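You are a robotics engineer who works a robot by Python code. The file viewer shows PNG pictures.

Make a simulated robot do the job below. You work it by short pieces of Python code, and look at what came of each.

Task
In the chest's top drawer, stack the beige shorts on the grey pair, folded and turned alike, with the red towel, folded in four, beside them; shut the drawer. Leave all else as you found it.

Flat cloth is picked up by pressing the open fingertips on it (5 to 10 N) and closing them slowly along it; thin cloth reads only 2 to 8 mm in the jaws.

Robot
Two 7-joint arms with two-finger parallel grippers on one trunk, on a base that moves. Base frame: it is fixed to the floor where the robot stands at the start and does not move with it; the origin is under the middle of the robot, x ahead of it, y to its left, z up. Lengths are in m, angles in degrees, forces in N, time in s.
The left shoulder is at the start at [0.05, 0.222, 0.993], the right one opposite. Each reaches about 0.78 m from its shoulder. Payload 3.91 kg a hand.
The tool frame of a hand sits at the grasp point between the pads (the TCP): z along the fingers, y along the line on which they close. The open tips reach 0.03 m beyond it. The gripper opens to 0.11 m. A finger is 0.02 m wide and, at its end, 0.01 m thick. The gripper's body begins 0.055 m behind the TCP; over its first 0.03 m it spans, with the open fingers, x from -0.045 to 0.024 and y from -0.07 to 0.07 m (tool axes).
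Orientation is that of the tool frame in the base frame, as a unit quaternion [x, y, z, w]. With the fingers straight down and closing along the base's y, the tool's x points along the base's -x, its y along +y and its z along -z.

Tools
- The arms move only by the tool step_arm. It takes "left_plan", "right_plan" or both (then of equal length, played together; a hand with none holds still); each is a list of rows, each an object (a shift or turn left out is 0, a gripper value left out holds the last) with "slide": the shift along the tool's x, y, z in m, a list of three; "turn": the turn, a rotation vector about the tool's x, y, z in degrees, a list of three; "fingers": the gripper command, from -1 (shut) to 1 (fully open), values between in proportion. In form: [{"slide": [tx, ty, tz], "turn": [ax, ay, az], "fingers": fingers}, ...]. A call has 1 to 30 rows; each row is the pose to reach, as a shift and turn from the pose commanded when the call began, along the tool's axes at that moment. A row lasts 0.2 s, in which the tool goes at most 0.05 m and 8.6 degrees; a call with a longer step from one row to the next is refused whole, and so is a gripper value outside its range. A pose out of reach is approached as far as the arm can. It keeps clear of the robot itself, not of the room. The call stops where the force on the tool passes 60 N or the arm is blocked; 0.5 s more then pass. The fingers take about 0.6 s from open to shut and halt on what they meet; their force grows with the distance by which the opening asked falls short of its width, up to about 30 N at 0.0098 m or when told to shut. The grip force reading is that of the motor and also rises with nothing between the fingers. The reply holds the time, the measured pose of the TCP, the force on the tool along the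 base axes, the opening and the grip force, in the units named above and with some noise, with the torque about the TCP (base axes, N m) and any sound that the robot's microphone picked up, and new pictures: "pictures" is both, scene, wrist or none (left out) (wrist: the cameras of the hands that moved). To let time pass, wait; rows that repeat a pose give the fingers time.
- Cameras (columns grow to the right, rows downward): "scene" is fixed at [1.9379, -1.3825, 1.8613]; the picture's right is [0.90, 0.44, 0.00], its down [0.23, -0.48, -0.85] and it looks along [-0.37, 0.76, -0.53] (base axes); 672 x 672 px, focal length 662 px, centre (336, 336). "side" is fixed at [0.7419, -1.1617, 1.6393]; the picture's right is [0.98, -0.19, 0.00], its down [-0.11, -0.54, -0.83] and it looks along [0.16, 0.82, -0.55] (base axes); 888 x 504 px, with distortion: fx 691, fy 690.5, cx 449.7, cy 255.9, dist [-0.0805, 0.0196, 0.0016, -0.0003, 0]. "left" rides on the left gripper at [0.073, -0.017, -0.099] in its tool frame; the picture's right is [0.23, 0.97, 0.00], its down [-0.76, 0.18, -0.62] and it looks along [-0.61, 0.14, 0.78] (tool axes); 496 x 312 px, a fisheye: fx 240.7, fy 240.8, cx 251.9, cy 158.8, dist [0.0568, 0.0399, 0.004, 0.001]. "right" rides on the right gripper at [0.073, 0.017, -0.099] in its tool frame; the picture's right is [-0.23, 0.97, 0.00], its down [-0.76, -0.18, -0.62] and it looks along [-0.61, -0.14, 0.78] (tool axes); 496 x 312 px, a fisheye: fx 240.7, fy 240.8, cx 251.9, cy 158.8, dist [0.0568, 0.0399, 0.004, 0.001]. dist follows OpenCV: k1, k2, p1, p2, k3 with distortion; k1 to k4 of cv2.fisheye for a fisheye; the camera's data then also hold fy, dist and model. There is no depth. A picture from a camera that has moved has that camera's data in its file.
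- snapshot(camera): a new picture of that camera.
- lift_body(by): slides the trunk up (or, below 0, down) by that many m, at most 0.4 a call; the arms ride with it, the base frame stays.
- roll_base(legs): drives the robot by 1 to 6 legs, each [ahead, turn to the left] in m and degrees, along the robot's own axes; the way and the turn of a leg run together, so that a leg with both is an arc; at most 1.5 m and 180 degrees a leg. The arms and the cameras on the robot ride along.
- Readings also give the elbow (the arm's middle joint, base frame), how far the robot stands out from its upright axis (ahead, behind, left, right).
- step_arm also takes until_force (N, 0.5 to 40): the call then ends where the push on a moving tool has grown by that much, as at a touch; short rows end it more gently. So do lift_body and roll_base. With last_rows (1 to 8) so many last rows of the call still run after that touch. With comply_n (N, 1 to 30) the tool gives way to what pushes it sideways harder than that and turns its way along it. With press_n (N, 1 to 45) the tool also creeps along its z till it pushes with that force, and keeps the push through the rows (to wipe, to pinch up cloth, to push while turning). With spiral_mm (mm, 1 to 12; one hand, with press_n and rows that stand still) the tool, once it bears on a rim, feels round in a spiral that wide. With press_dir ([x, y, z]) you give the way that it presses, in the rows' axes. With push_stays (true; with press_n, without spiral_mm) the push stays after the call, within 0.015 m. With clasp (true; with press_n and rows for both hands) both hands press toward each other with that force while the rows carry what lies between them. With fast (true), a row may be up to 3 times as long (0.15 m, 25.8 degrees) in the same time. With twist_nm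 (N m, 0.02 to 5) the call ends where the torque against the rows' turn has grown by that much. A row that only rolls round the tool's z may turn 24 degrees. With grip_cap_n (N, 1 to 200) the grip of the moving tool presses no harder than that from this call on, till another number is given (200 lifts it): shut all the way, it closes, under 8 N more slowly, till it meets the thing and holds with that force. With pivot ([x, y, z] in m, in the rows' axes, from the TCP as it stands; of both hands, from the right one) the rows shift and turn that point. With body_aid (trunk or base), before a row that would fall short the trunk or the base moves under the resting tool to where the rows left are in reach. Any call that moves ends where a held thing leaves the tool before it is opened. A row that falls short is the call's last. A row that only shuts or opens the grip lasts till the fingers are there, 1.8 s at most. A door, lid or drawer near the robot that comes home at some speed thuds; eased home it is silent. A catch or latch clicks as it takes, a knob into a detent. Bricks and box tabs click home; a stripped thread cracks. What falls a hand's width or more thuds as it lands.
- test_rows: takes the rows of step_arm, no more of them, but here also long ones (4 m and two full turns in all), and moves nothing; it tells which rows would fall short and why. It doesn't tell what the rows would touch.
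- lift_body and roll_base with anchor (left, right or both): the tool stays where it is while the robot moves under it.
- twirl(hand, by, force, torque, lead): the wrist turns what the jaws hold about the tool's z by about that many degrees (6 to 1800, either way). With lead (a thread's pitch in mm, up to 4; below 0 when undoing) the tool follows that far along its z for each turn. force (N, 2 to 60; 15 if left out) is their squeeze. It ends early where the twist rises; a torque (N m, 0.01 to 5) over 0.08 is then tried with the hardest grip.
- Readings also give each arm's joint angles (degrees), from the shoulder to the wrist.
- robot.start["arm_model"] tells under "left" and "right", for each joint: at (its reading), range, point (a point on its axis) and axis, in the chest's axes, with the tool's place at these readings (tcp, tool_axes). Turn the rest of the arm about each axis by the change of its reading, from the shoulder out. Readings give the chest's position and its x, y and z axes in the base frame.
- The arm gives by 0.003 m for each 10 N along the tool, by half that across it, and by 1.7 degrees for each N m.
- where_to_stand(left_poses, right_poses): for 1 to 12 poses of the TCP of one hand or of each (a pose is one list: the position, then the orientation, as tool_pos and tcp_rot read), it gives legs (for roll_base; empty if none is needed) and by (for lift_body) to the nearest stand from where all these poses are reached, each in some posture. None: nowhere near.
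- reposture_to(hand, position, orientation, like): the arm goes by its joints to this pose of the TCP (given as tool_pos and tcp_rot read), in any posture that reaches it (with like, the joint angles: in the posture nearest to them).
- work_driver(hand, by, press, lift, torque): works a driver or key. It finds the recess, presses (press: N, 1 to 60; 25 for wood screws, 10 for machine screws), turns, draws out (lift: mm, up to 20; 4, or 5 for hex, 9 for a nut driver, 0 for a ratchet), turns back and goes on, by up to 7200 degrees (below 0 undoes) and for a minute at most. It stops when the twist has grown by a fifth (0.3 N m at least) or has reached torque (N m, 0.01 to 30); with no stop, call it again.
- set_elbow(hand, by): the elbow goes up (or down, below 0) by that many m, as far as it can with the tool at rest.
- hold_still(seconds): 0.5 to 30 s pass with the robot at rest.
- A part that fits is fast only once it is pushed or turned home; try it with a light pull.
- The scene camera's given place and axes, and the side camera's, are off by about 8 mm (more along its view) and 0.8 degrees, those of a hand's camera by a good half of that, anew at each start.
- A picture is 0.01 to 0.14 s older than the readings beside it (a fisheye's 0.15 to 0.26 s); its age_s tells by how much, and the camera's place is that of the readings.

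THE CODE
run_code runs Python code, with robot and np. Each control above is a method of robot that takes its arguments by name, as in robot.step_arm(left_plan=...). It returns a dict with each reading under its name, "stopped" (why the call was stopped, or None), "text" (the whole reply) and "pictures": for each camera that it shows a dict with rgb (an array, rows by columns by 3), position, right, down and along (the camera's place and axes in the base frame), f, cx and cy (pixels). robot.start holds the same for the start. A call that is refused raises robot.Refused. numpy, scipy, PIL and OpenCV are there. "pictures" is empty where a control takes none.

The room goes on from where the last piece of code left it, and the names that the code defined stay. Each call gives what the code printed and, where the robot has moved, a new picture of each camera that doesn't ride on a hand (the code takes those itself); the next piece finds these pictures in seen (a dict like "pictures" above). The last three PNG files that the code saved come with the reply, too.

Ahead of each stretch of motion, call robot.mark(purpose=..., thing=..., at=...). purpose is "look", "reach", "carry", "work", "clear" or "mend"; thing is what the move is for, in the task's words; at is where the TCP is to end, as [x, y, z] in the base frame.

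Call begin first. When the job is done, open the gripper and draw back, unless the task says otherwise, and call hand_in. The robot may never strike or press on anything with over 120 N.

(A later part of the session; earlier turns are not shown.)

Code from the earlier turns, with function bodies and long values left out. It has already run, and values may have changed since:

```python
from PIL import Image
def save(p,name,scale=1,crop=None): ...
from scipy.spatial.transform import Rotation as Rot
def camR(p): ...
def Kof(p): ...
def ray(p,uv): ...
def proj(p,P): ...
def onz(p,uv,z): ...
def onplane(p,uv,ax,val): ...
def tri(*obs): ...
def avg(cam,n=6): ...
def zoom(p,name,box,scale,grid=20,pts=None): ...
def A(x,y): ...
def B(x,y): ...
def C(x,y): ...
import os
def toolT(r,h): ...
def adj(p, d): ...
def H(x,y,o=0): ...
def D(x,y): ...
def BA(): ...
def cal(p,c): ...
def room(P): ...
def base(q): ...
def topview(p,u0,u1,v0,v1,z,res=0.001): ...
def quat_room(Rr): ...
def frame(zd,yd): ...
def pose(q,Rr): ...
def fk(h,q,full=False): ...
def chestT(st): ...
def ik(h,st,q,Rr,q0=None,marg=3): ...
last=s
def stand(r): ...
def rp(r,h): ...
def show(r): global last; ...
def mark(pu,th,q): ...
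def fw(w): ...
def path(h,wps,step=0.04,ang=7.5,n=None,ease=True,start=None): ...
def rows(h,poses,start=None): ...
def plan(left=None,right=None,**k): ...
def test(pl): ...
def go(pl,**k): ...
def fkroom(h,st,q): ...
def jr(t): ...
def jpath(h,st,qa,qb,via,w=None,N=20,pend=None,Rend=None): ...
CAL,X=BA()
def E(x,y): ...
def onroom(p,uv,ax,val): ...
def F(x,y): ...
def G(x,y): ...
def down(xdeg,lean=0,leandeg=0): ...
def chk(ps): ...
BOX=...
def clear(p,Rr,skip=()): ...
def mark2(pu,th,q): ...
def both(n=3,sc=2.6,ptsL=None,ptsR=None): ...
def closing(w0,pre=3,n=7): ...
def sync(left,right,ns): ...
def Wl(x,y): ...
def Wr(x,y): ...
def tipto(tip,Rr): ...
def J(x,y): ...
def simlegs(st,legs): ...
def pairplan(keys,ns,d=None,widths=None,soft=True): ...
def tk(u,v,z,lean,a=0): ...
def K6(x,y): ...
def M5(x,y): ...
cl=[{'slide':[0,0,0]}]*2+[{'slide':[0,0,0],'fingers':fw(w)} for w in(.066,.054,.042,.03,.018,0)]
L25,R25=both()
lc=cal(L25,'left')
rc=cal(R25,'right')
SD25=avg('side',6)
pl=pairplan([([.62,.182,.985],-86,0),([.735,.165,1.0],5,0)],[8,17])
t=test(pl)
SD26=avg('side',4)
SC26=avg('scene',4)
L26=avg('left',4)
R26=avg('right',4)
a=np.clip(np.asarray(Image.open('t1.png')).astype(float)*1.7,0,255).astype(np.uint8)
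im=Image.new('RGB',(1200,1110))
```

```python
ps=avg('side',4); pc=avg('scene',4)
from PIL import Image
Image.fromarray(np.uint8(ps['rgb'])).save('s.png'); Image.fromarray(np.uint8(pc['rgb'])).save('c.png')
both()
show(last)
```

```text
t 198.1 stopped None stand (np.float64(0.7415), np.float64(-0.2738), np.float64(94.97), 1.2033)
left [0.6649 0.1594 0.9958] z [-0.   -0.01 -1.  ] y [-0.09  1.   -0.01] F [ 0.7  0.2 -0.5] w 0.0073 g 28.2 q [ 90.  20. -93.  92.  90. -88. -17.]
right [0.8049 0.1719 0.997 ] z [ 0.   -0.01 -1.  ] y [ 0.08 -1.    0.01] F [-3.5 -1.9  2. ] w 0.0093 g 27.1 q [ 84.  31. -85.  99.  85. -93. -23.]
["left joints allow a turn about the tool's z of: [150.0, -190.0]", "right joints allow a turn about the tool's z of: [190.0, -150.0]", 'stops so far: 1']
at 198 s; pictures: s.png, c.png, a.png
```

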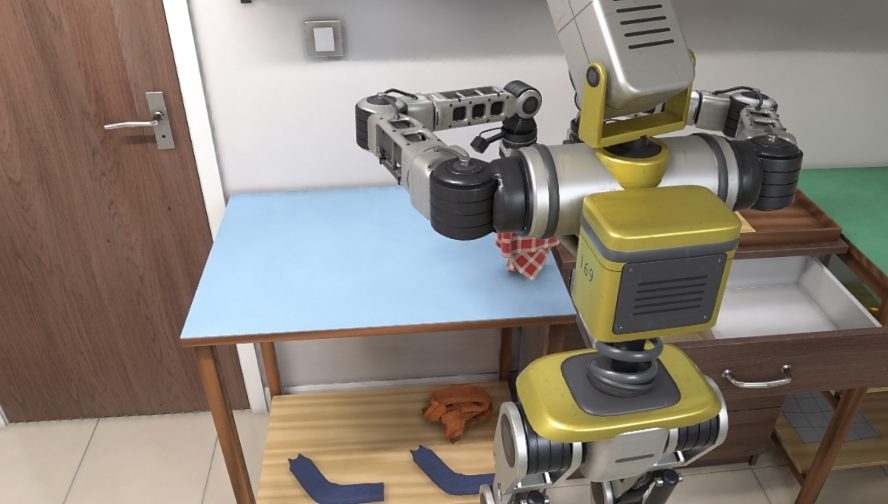

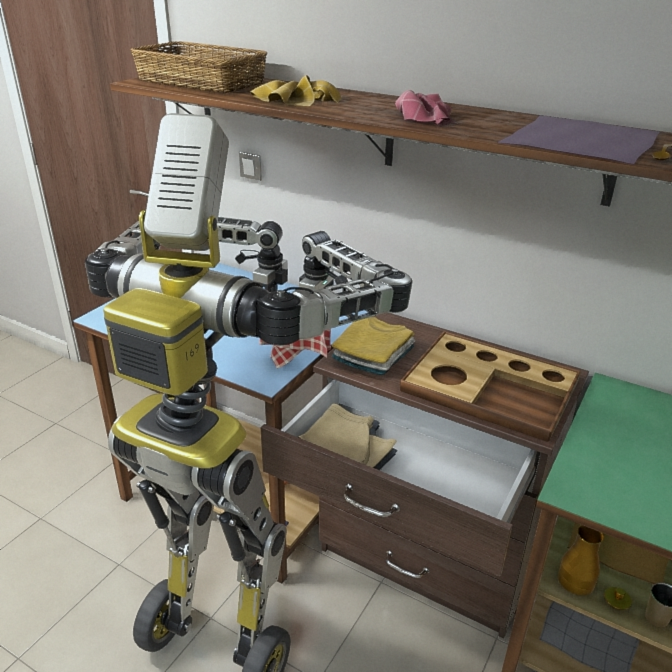

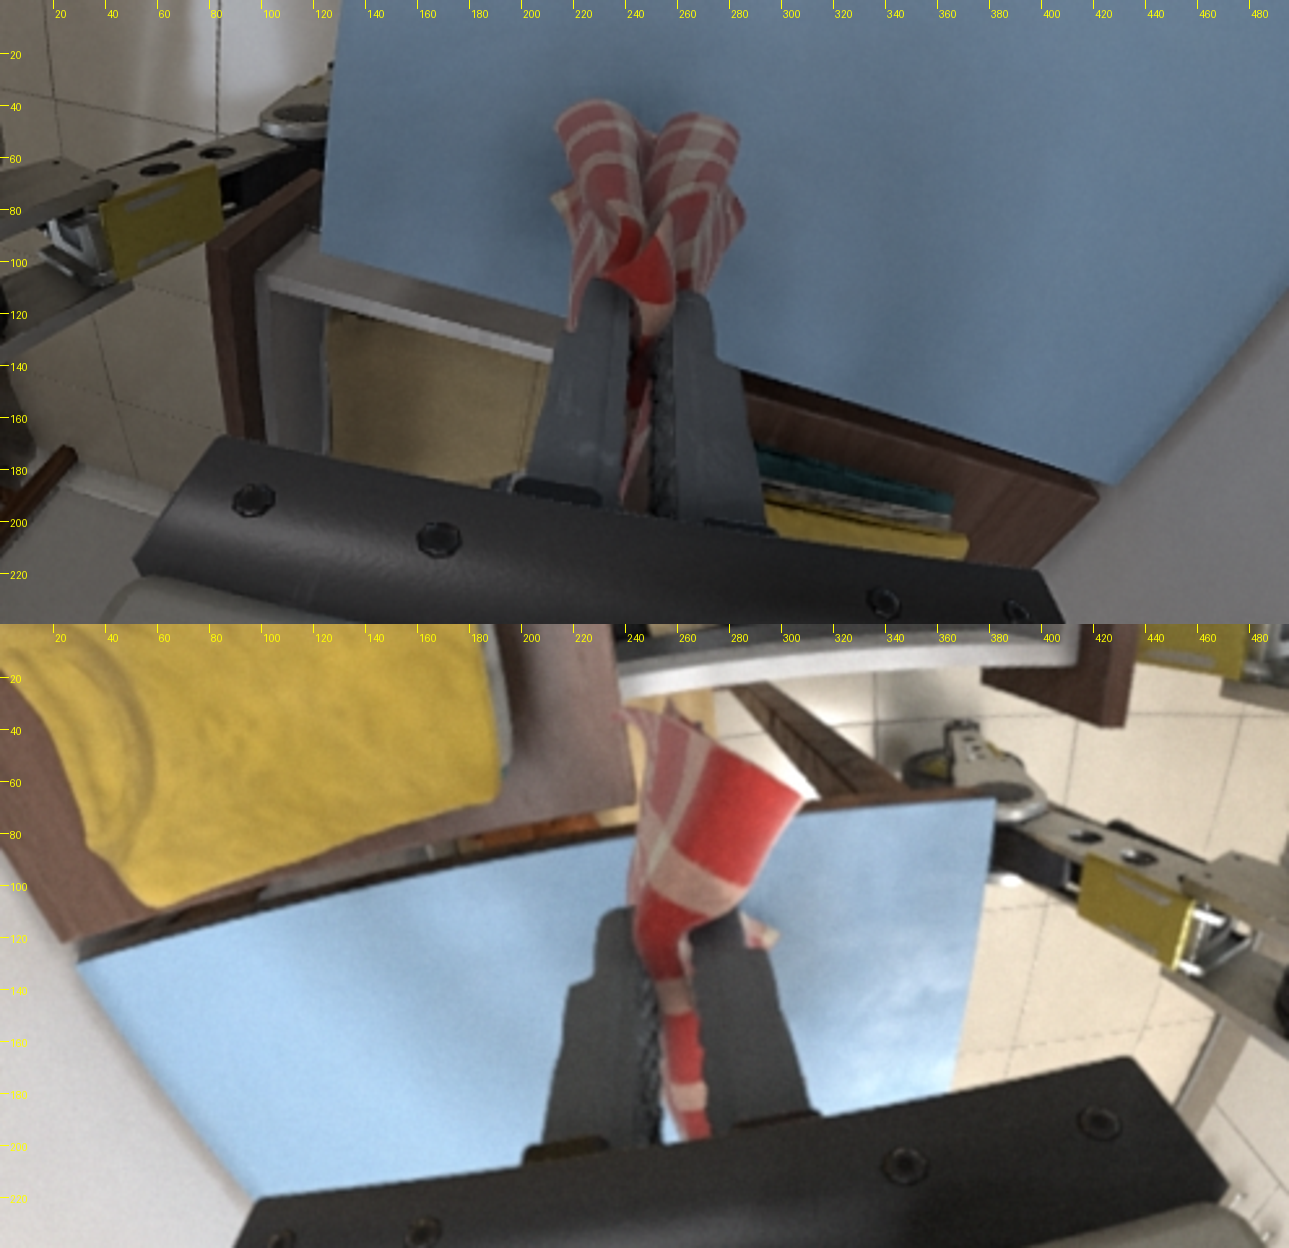

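```python
import time
zoom(ps,'s.png',(470,190,600,300),8)
zoom(pc,'c.png',(235,290,365,400),8)
```

```text
at 198 s; pictures: s.png, c.png
```

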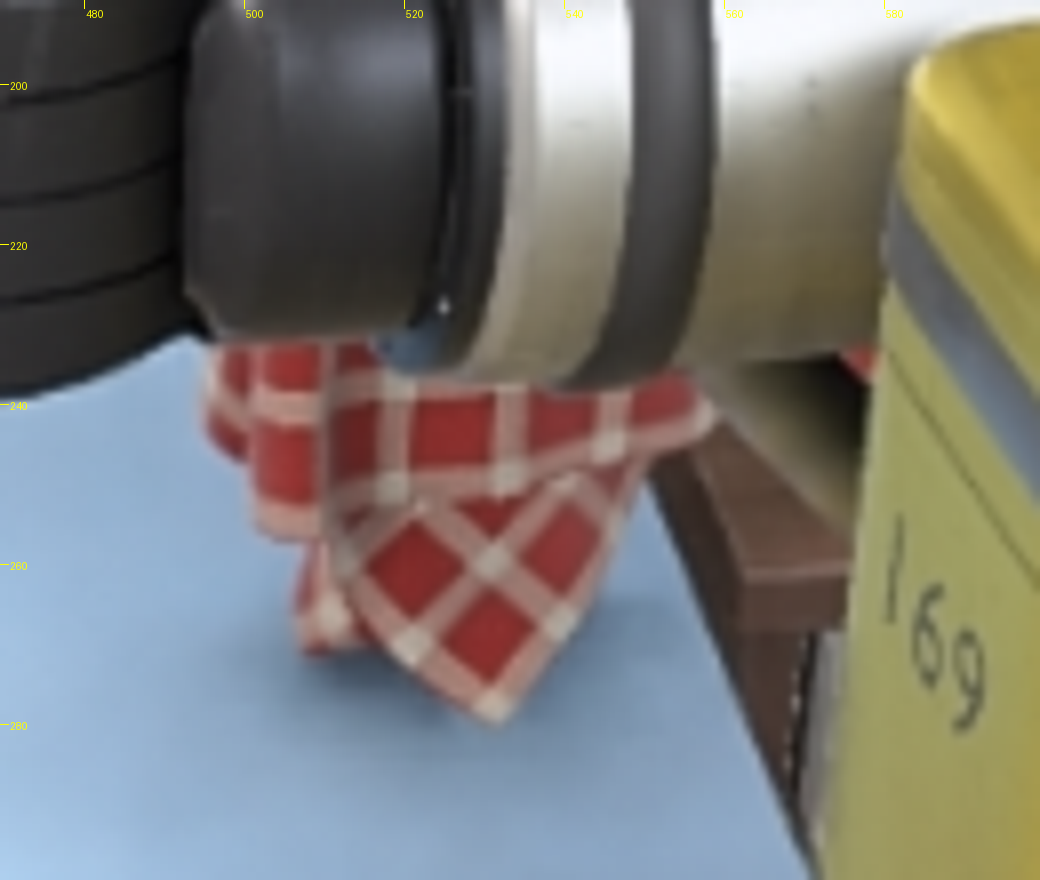

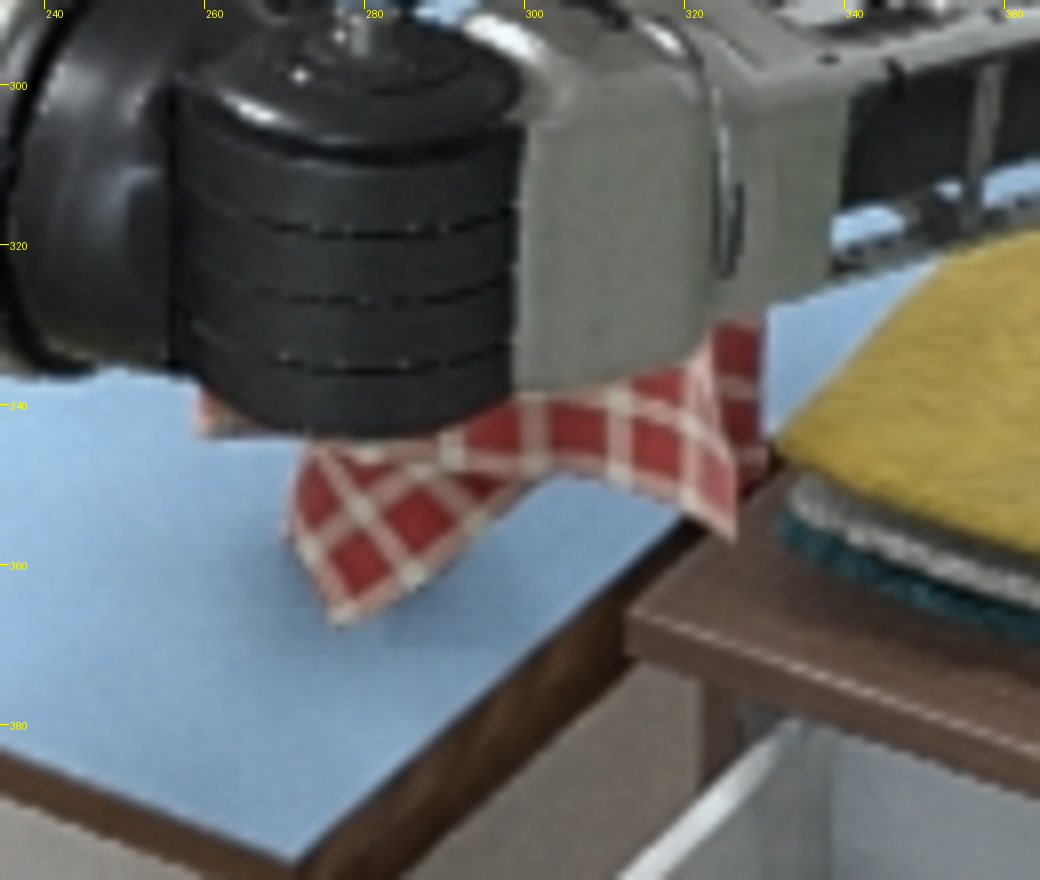

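```python
S=cal(ps,'side');C=cal(pc,'scene')
print('cams',room(np.array(S['position'])).round(3),room(np.array(C['position'])).round(3))
print(BOX)
for h in('left','right'):
    am=robot.start['arm_model'][h]
    print(h,[j['range'] for j in am['joints']] if 'joints' in am else am)
for v in(.05,.1,.16):
  for u in(.45,.55,.65):
    print(u,v,[proj(S,base(np.array([[u,v,z]])))[0].round().tolist() for z in(.82,.92,1.02)],[proj(C,base(np.array([[u,v,z]])))[0].round().tolist() for z in(.82,.92,1.02)])
print([k for k in last.keys()])
```

```text
cams [ 0.415 -1.052  1.644] [ 1.631 -1.16   1.877]
{'front': ([0.8, -0.098, 0.62], [1.467, -0.08, 0.777]), 'handle': ([1.06, -0.147, 0.688], [1.21, -0.098, 0.705]), 'table': ([0, 0, 0.77], [0.772, 0.583, 0.798]), 'chest': ([0.787, 0.184, 0.775], [1.478, 0.585, 0.799]), 'lw': ([0.829, -0.08, 0.64], [0.843, 0.24, 0.746]), 'rw': ([1.423, -0.08, 0.64], [1.437, 0.24, 0.746]), 'shirts': ([0.81, 0.23, 0.79], [1.02, 0.47, 0.86]), 'green': ([1.49, -0.005, 0.77], [2.2, 0.58, 0.8]), 'fw': ([0.83, -0.08, 0.64], [1.437, -0.065, 0.746])}
left {'at': [102.22, 45.09, -90.64, 91.88, 99.0, -97.66, 47.46], 'range': [[-66.0, 170.0], [-23.0, 147.0], [-147.0, 147.0], [2.0, 144.0], [-164.0, 164.0], [-115.0, 115.0], [-172.0, 172.0]], 'point': [[0.05, 0.1578, 0.0], [0.05, 0.2222, 0.0], [0.1116, 0.2855, 0.0133], [0.2692, 0.4189, 0.0472], [0.3454, 0.3654, 0.0627], [0.4769, 0.2227, 0.0889], [0.4769, 0.2226, 0.0339]], 'axis': [[0.0, -1.0, 0.0], [-0.2116, 0.0, 0.9774], [-0.69, -0.7082, -0.1494], [0.2038, 0.0079, -0.979], [-0.6715, 0.7288, -0.134], [-0.7356, -0.6775, 0.0012], [0.0004, 0.0014, 1.0]], 'slides': [False, False, False, False, False, False, False], 'tcp': [0.4768, 0.2224, -0.1011], 'tool_axes': [[-1.0, -0.0019, 0.0004], [-0.0019, 1.0, -0.0014], [-0.0004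, -0.0014, -1.0]]}
right {'at': [125.62, 27.27, -96.55, 95.31, -57.63, 97.08, -111.77], 'range': [[-66.0, 170.0], [-23.0, 147.0], [-147.0, 147.0], [2.0, 144.0], [-164.0, 164.0], [-115.0, 115.0], [-172.0, 172.0]], 'point': [[0.05, -0.1578, 0.0], [0.05, -0.2222, 0.0], [0.1145, -0.2631, 0.0462], [0.2738, -0.3409, 0.1575], [0.3228, -0.2635, 0.1796], [0.3948, -0.0829, 0.2038], [0.3949, -0.0829, 0.1488]], 'axis': [[0.0, -1.0, 0.0], [0.5824, 0.0, -0.8129], [0.7226, -0.4581, 0.5177], [-0.5362, 0.1013, 0.838], [0.3676, 0.9217, 0.1237], [-0.9288, 0.3705, -0.0002], [0.0004, 0.0004, -1.0]], 'slides': [False, False, False, False, False, False, False], 'tcp': [0.3949, -0.0829, 0.0138], 'tool_axes': [[-1.0, -0.0005, -0.0004], [-0.0005, 1.0, 0.0004], [0.0004, 0.0004, -1.0]]}
0.45 0.05 [[413.0, 299.0], [411.0, 257.0], [409.0, 211.0]] [[191.0, 348.0], [188.0, 318.0], [184.0, 287.0]]
0.55 0.05 [[463.0, 296.0], [463.0, 254.0], [464.0, 209.0]] [[218.0, 358.0], [215.0, 328.0], [213.0, 296.0]]
0.65 0.05 [[512.0, 293.0], [515.0, 252.0], [517.0, 206.0]] [[246.0, 368.0], [244.0, 338.0], [242.0, 306.0]]
0.45 0.1 [[411.0, 285.0], [410.0, 243.0], [408.0, 198.0]] [[202.0, 340.0], [199.0, 311.0], [196.0, 280.0]]
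0.55 0.1 [[460.0, 282.0], [460.0, 241.0], [461.0, 196.0]] [[229.0, 350.0], [227.0, 320.0], [224.0, 289.0]]
0.65 0.1 [[508.0, 279.0], [510.0, 238.0], [513.0, 194.0]] [[257.0, 360.0], [255.0, 330.0], [253.0, 298.0]]
0.45 0.16 [[410.0, 268.0], [408.0, 228.0], [407.0, 184.0]] [[215.0, 331.0], [213.0, 303.0], [210.0, 273.0]]
0.55 0.16 [[457.0, 266.0], [457.0, 225.0], [457.0, 182.0]] [[241.0, 341.0], [240.0, 312.0], [237.0, 281.0]]
0.65 0.16 [[503.0, 263.0], [505.0, 223.0], [507.0, 180.0]] [[269.0, 350.0], [268.0, 321.0], [266.0, 290.0]]
['stopped', 'text', 'time', 'left_tool_pos', 'left_tcp_rot', 'left_ft_force', 'left_ft_torque', 'left_width', 'left_grasp_force', 'left_joint angles', 'left_elbow', 'right_tool_pos', 'right_tcp_rot', 'right_ft_force', 'right_ft_torque', 'right_width', 'right_grasp_force', 'right_joint angles', 'right_elbow', "left joints allow a turn about the tool's z of", "right joints allow a turn about the tool's z of", 'trunk travel left (down, up)', 'robot x, y, heading', 'stands out', 'chest position', 'chest axes', 'stops so far', 'pictures']
at 198 s; pictures: none, as the robot has not moved
```

```python
def tiltposes(pL,a,thL,thR,d=0.14):
    n=np.array([-np.sin(np.radians(a)),np.cos(np.radians(a)),0]);e=np.array([np.cos(np.radians(a)),np.sin(np.radians(a)),0])
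    QL=Rot.from_rotvec(n*np.radians(thL)).as_matrix();QR=Rot.from_rotvec(n*np.radians(thR)).as_matrix()
    pL=np.array(pL,float);pR=pL+QL@e*.01+QR@e*(d-.01)
    return (pL,QL@down(a+180)),(pR,QR@down(a))
def tiltplan(k0,k1,N,d=.14,w=None):
    Lp=[];Rp=[]
    for i in range(1,N+1):
        x=i/N;x=x-0.5*np.sin(2*np.pi*x)/(2*np.pi)
        k=np.array(k0)*(1-x)+np.array(k1)*x
        l,r=tiltposes(k[:3],k[3],k[4],k[5],d);Lp.append(l+(None,));Rp.append(r+(w,))
    print('steps',chk([rp(last,'left')]+Lp),chk([rp(last,'right')]+Rp),'clear',min(clear(p,R_) for p,R_,w in Lp),min(clear(p,R_) for p,R_,w in Rp))
    return {'left_plan':rows('left',Lp),'right_plan':rows('right',Rp)}
k0=[.665,.159,.996,5,0,0]
for k1 in([.62,.12,1.06,5,30,60],[.60,.12,1.06,0,45,62],[.62,.14,1.06,-20,45,62],[.62,.14,1.06,-20,60,65]):
    l,r=tiltposes(k1[:3],*k1[3:]);print(k1,r[0].round(3),r[1][:,2].round(2))
    print(ik('left',stand(last),*l,q0=last['left_joint angles'])[0].round(),ik('right',stand(last),*r,q0=last['right_joint angles'])[0].round())
    test(tiltplan(k0,k1,13))
```

```text
[0.62, 0.12, 1.06, 5, 30, 60] [0.693 0.126 0.942] [-0.86 -0.08 -0.5 ]
[ 102.   13.  -99.   96.   96. -112.  -10.] [ 47.  37. -67. 103.  98. -44. -49.]
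steps (np.float64(0.01), np.float64(3.5)) (np.float64(0.016), np.float64(6.9)) clear (0.17, 'table') (0.064, 'shirts')
13 rows: every row is in reach
[0.6, 0.12, 1.06, 0, 45, 62] [0.668 0.12  0.938] [-0.88  0.   -0.47]
[ 110.    6. -114.   95.   98. -112.  -14.] [ 47.  35. -71. 105.  89. -35. -39.]
steps (np.float64(0.011), np.float64(5.2)) (np.float64(0.019), np.float64(7.2)) clear (0.17, 'table') (0.076, 'shirts')
13 rows: every row is in reach
[0.62, 0.14, 1.06, -20, 45, 62] [0.684 0.117 0.938] [-0.83  0.3  -0.47]
[ 106.    7. -108.  100.   84. -112.  -28.] [ 32.  36. -61. 117.  45. -37.   1.]
steps (np.float64(0.009), np.float64(5.9)) (np.float64(0.018), np.float64(7.7)) clear (0.17, 'table') (0.09, 'table')
13 rows: every row is in reach
[0.62, 0.14, 1.06, -20, 60, 65] [0.676 0.119 0.934] [-0.85  0.31 -0.42]
[ 112.   -5. -121.   97.   87. -112.  -24.] [ 29.  34. -59. 115.  45. -34.  -3.]
steps (np.float64(0.009), np.float64(7.5)) (np.float64(0.019), np.float64(8.0)) clear (0.17, 'table') (0.079, 'table')
13 rows: every row is in reach
at 198 s; pictures: scene, side
```

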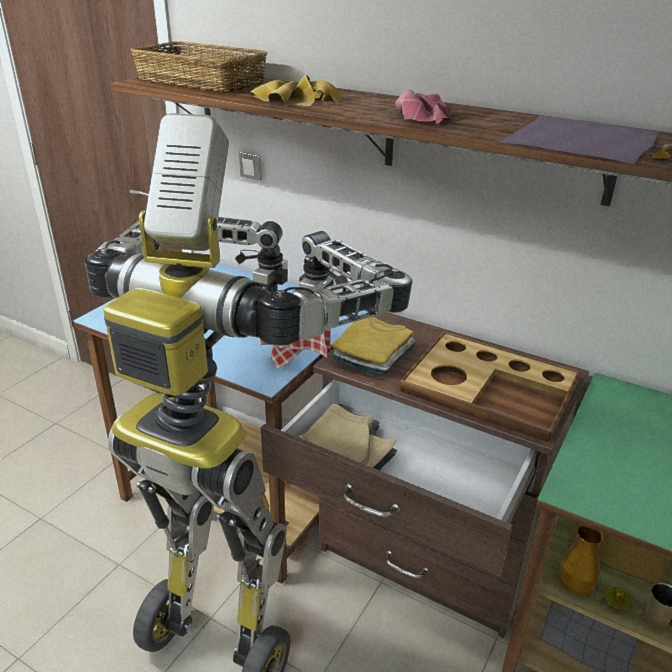

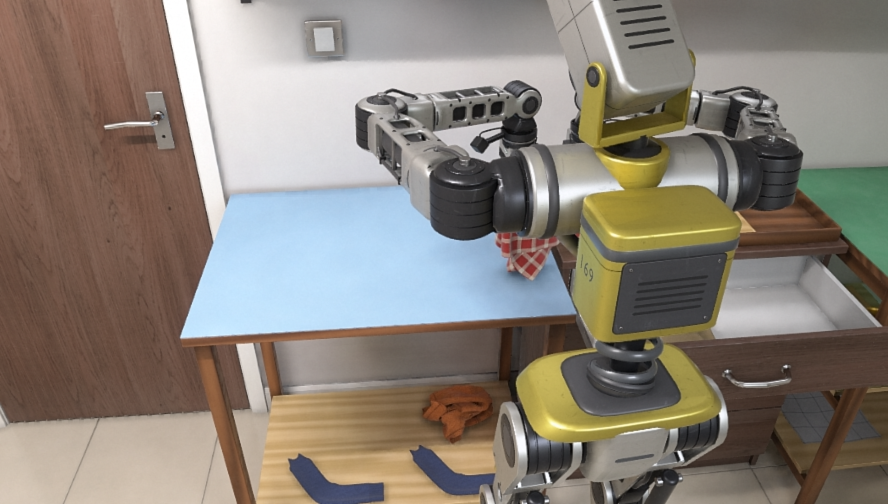

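```python
k1=[.62,.11,1.06,0,35,60]
pl=tiltplan(k0,k1,13)
mark('mend','red towel',tiltposes(k1[:3],*k1[3:])[1][0])
r=go(pl)
ps=avg('side',4); pc=avg('scene',4)
zoom(ps,'s.png',(440,170,590,300),7)
zoom(pc,'c.png',(205,270,355,400),7)
both()
```

```text
steps (np.float64(0.011), np.float64(4.1)) (np.float64(0.017), np.float64(6.9)) clear (0.17, 'table') (0.087, 'shirts')
t 201.3 stopped None stand (np.float64(0.7415), np.float64(-0.2738), np.float64(94.97), 1.2026)
left [0.6194 0.1103 1.0606] z [-0.57  0.   -0.82] y [ 0.01  1.   -0.  ] F [-0.8  1.1 -1.3] w 0.0073 g 28.5 q [ 112.    8. -112.   98.  103. -104.  -13.]
right [0.6935 0.1099 0.9426] z [-0.87 -0.   -0.5 ] y [ 0. -1. -0.] F [1.5 0.7 5.2] w 0.0093 g 27.1 q [ 50.  41. -73. 109.  92. -35. -39.]
["left joints allow a turn about the tool's z of: [160.0, -200.0]", "right joints allow a turn about the tool's z of: [210.0, -130.0]", 'stops so far: 1']
at 202 s; pictures: scene, side, s.png, c.png, a.png
```

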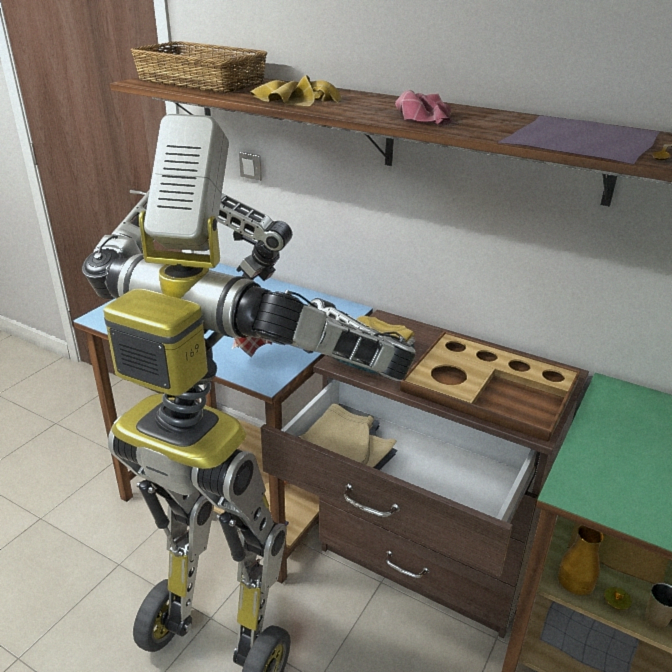

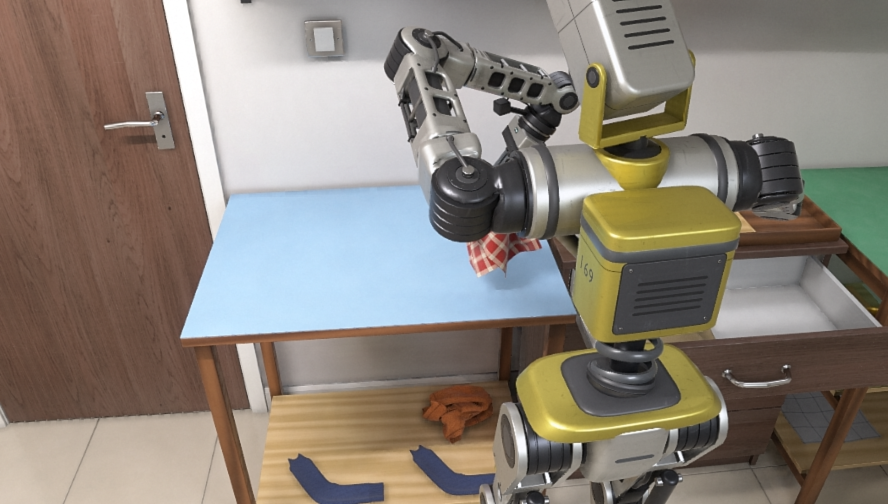

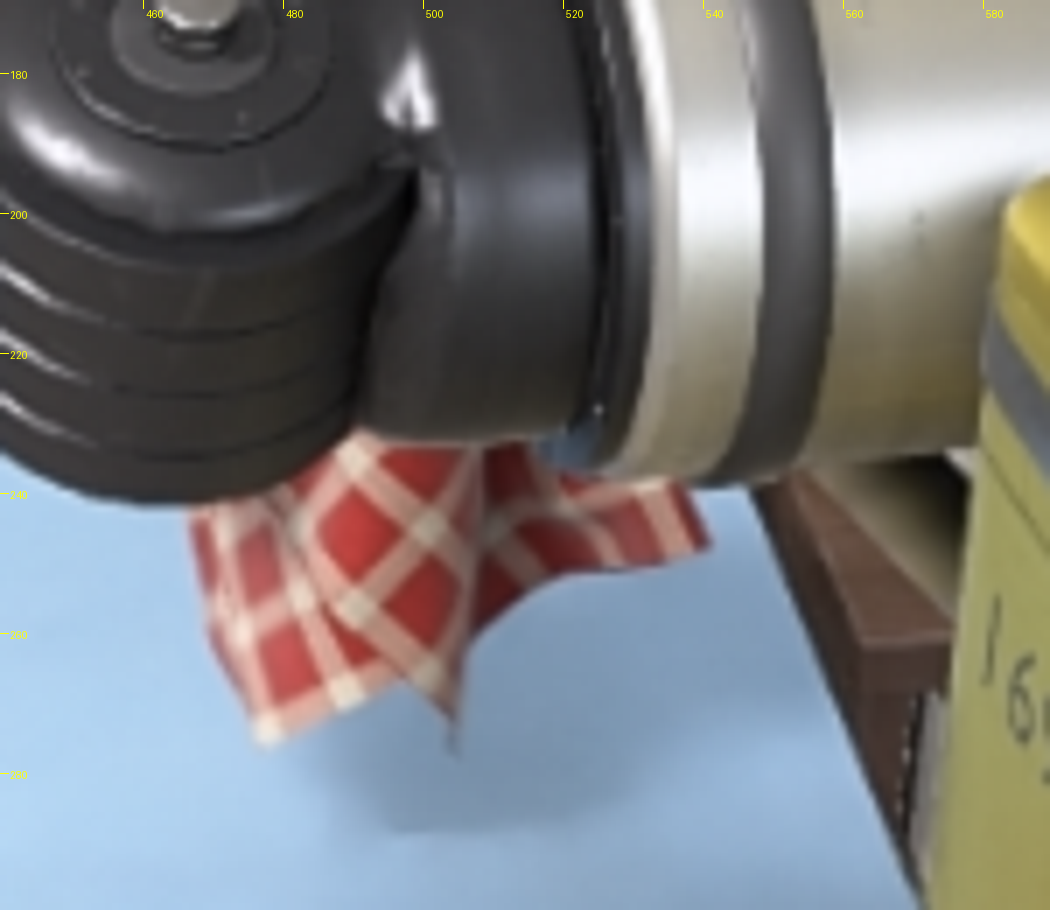

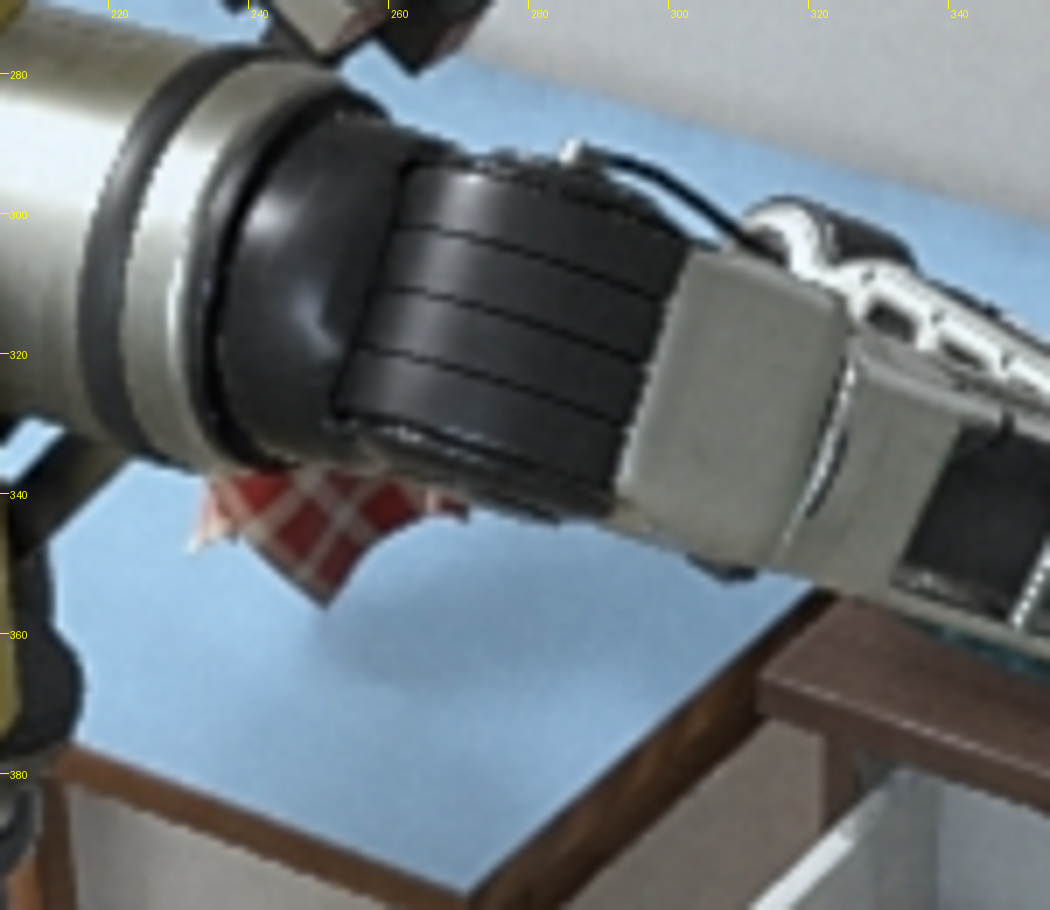

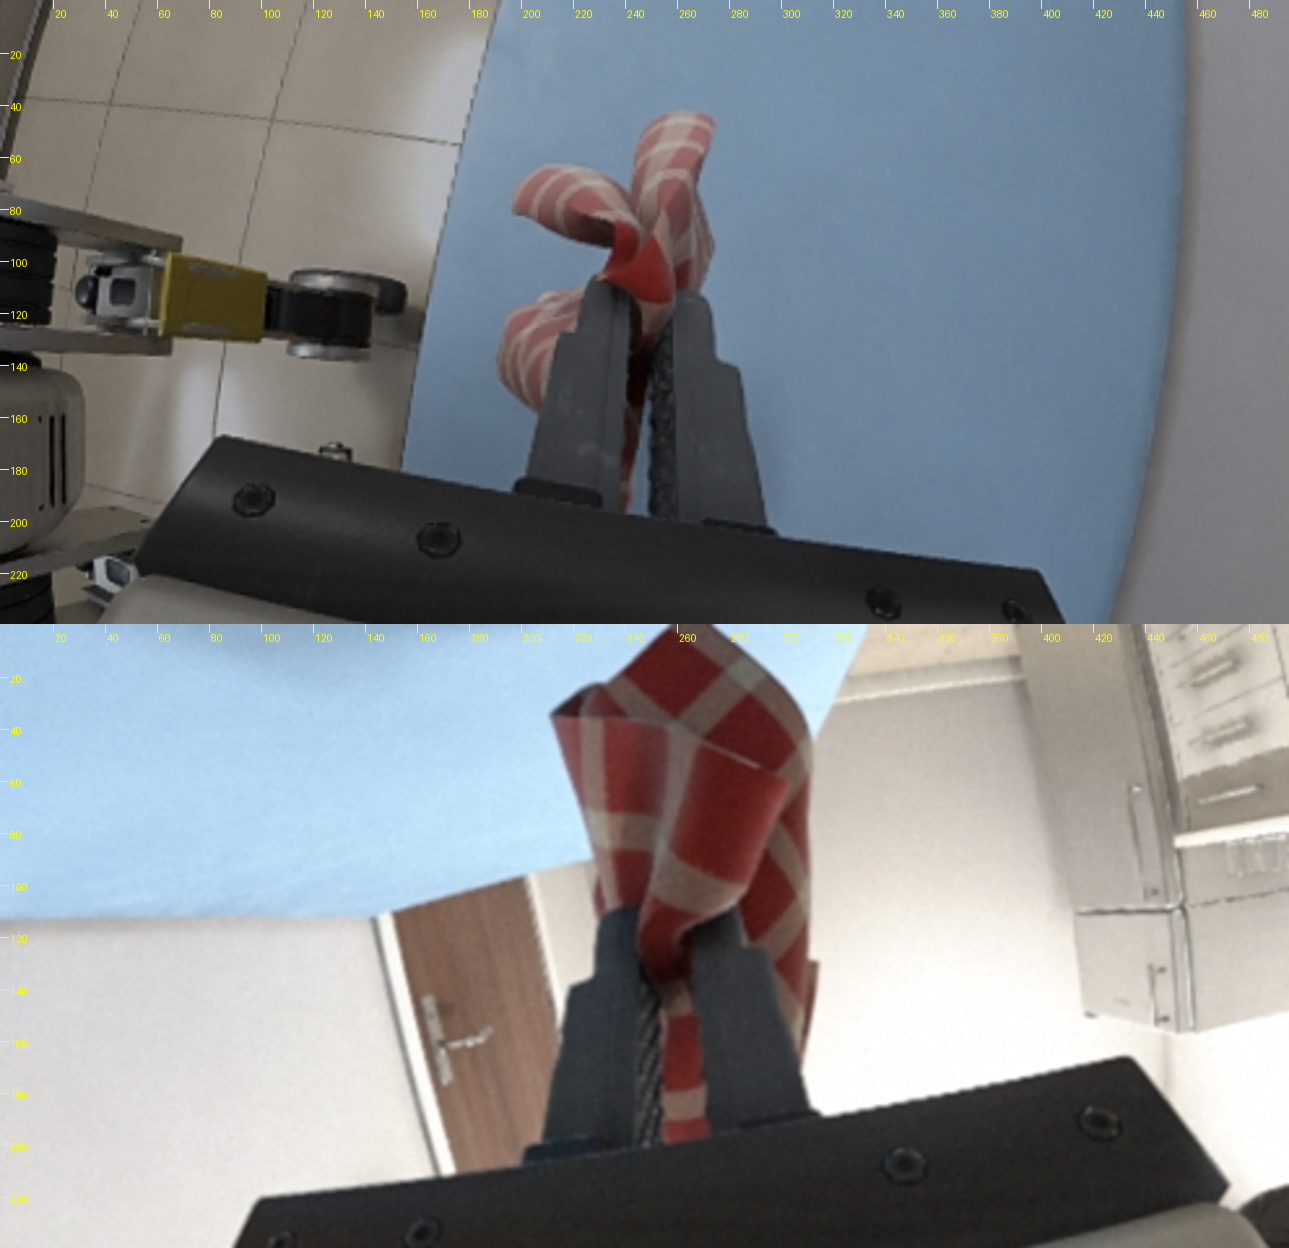

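```python
mark('mend','red towel',rp(last,'right')[0])
r=go({'right_plan':[{'slide':[0,0,0],'fingers':fw(.065)}]})
ps=avg('side',4); pc=avg('scene',4)
zoom(ps,'s.png',(440,170,590,300),7)
zoom(pc,'c.png',(205,270,355,400),7)
both()
```

```text
t 202.5 stopped None stand (np.float64(0.7415), np.float64(-0.2738), np.float64(94.97), 1.2026)
left [0.6193 0.1104 1.0604] z [-0.57  0.   -0.82] y [ 0.01  1.   -0.  ] F [-0.8  1.1 -1.3] w 0.0073 g 27.8 q [ 112.    8. -112.   98.  103. -104.  -13.]
right [0.6937 0.1101 0.9426] z [-0.87 -0.   -0.5 ] y [ 0. -1. -0.] F [1.3 0.6 5.4] w 0.065 g 0.0 q [ 50.  41. -73. 109.  92. -35. -39.]
["right joints allow a turn about the tool's z of: [210.0, -130.0]", 'stops so far: 1']
at 204 s; pictures: scene, side, s.png, c.png, a.png
```

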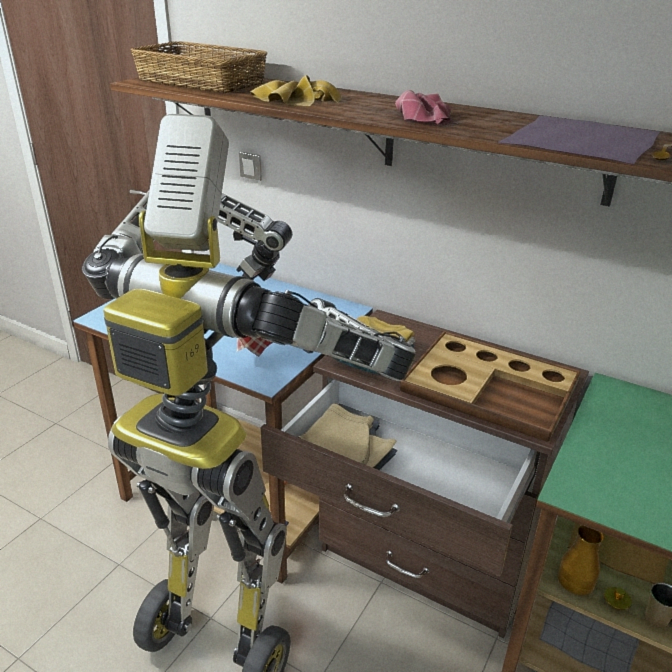

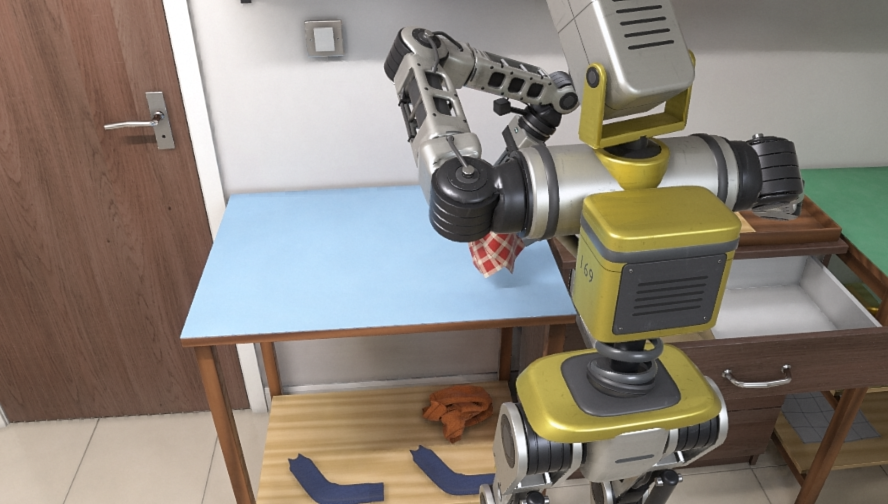

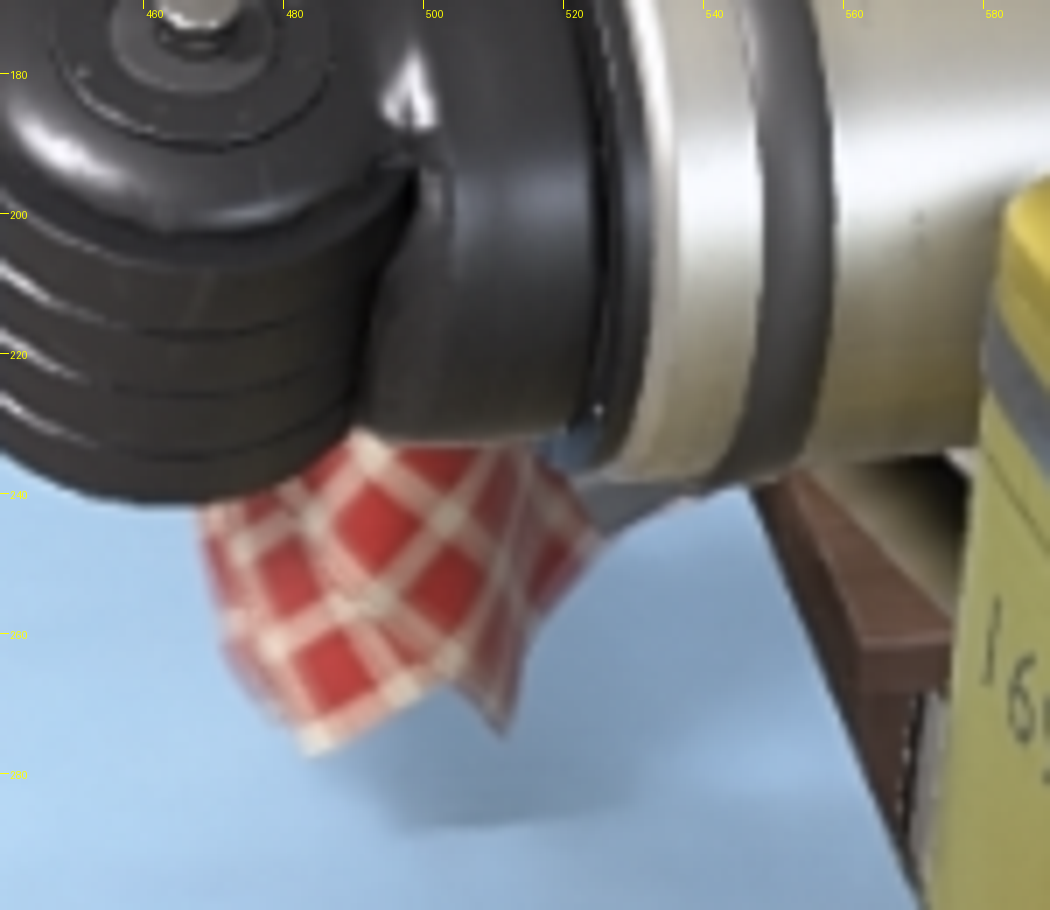

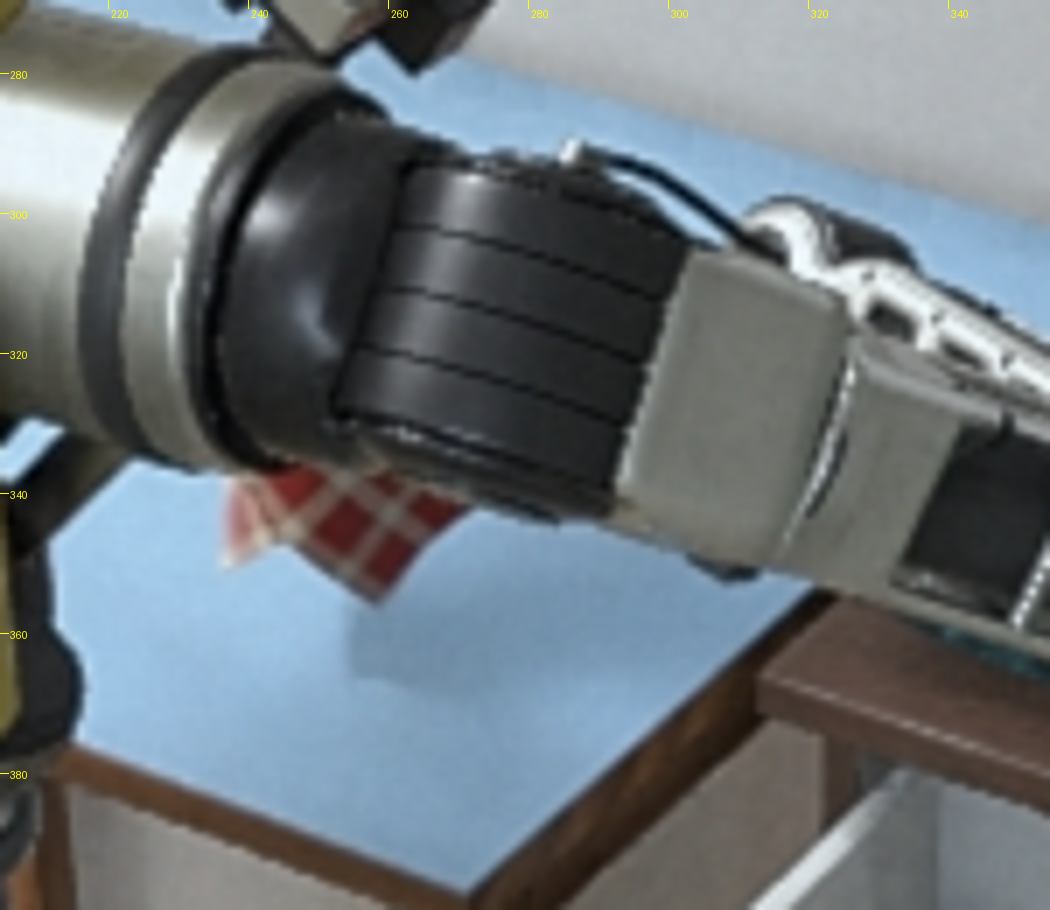

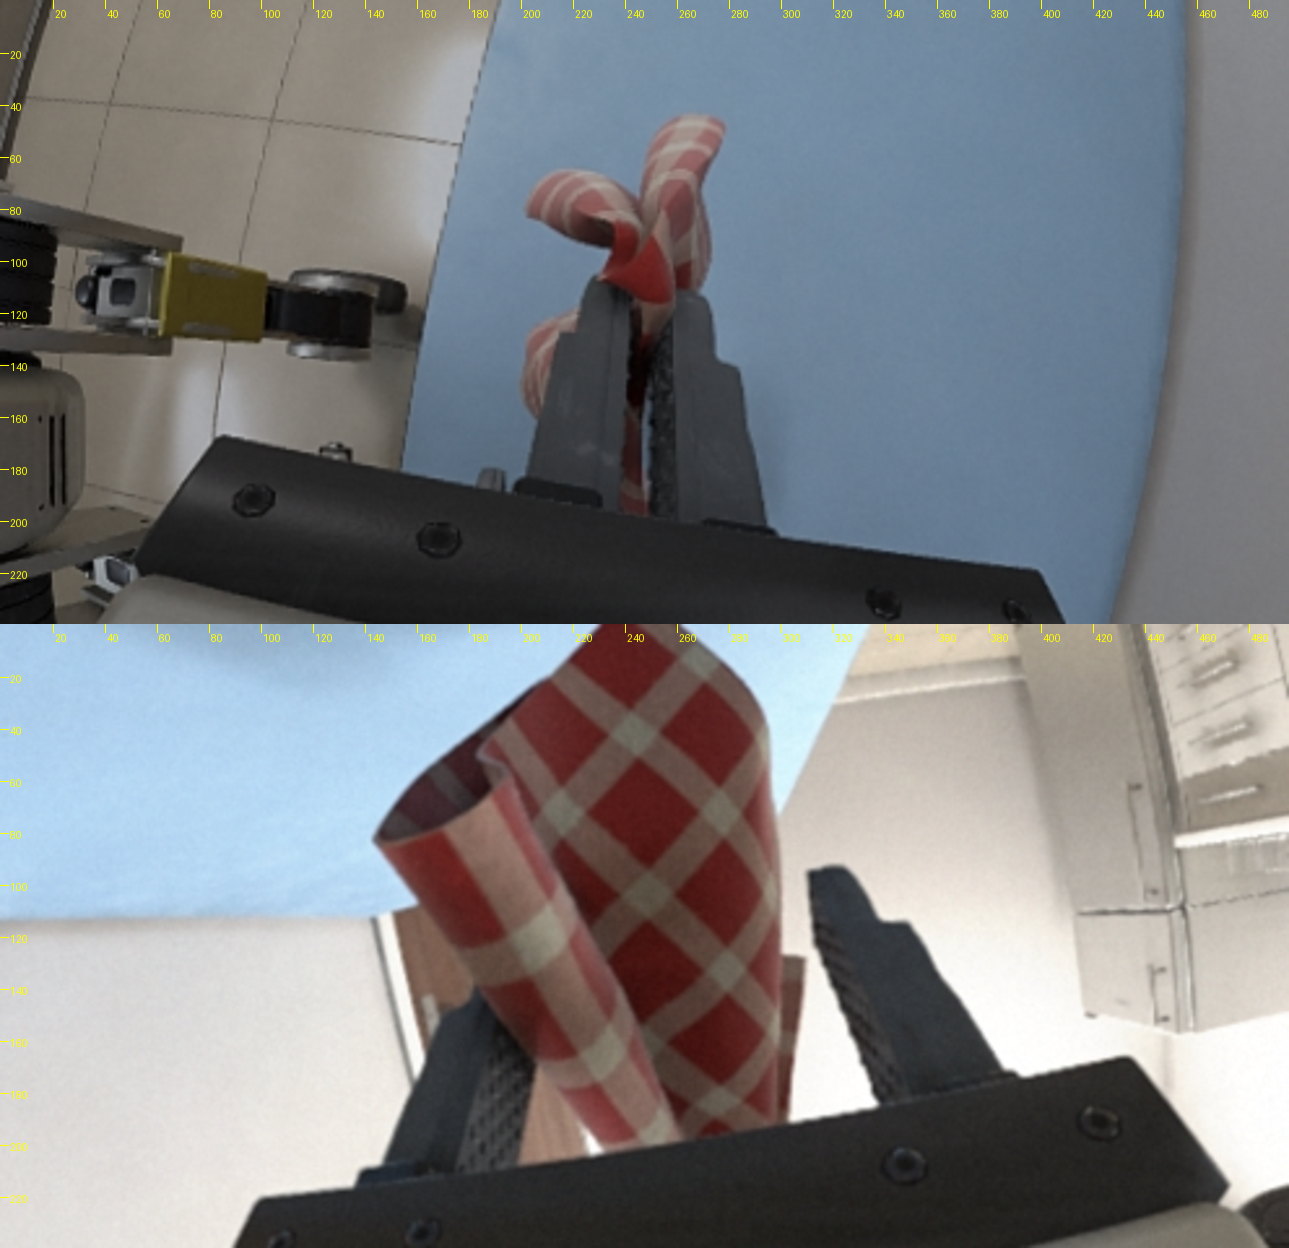

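```python
ps=avg('side',10); pc=avg('scene',10); pr=avg('right',6); pl_=avg('left',6)
S=cal(ps,'side');C=cal(pc,'scene')
print(list(CAL.keys()))
for nm,a,b in(('inner corner',(484.5,277.5),(236.5,351)),('outer corner',(511,275.5),(258.5,356))):
    X,e=tri((S,a),(C,b));print(nm,room(X).round(3),e)
g=lambda p:{**p,'rgb':np.uint8(255*(p['rgb']/255.)**.65)}
zoom(g(pr),'r.png',(120,0,340,210),5.5)
zoom(g(pl_),'l.png',(180,30,310,210),6.5)
zoom(ps,'s.png',(455,220,545,290),12)
```

```text
['scene', 'side', 'left', 'right']
inner corner [0.597 0.077 0.844] [0.0002, 0.0002]
outer corner [0.656 0.101 0.831] [0.0025, 0.0025]
at 204 s; pictures: r.png, l.png, s.png
```

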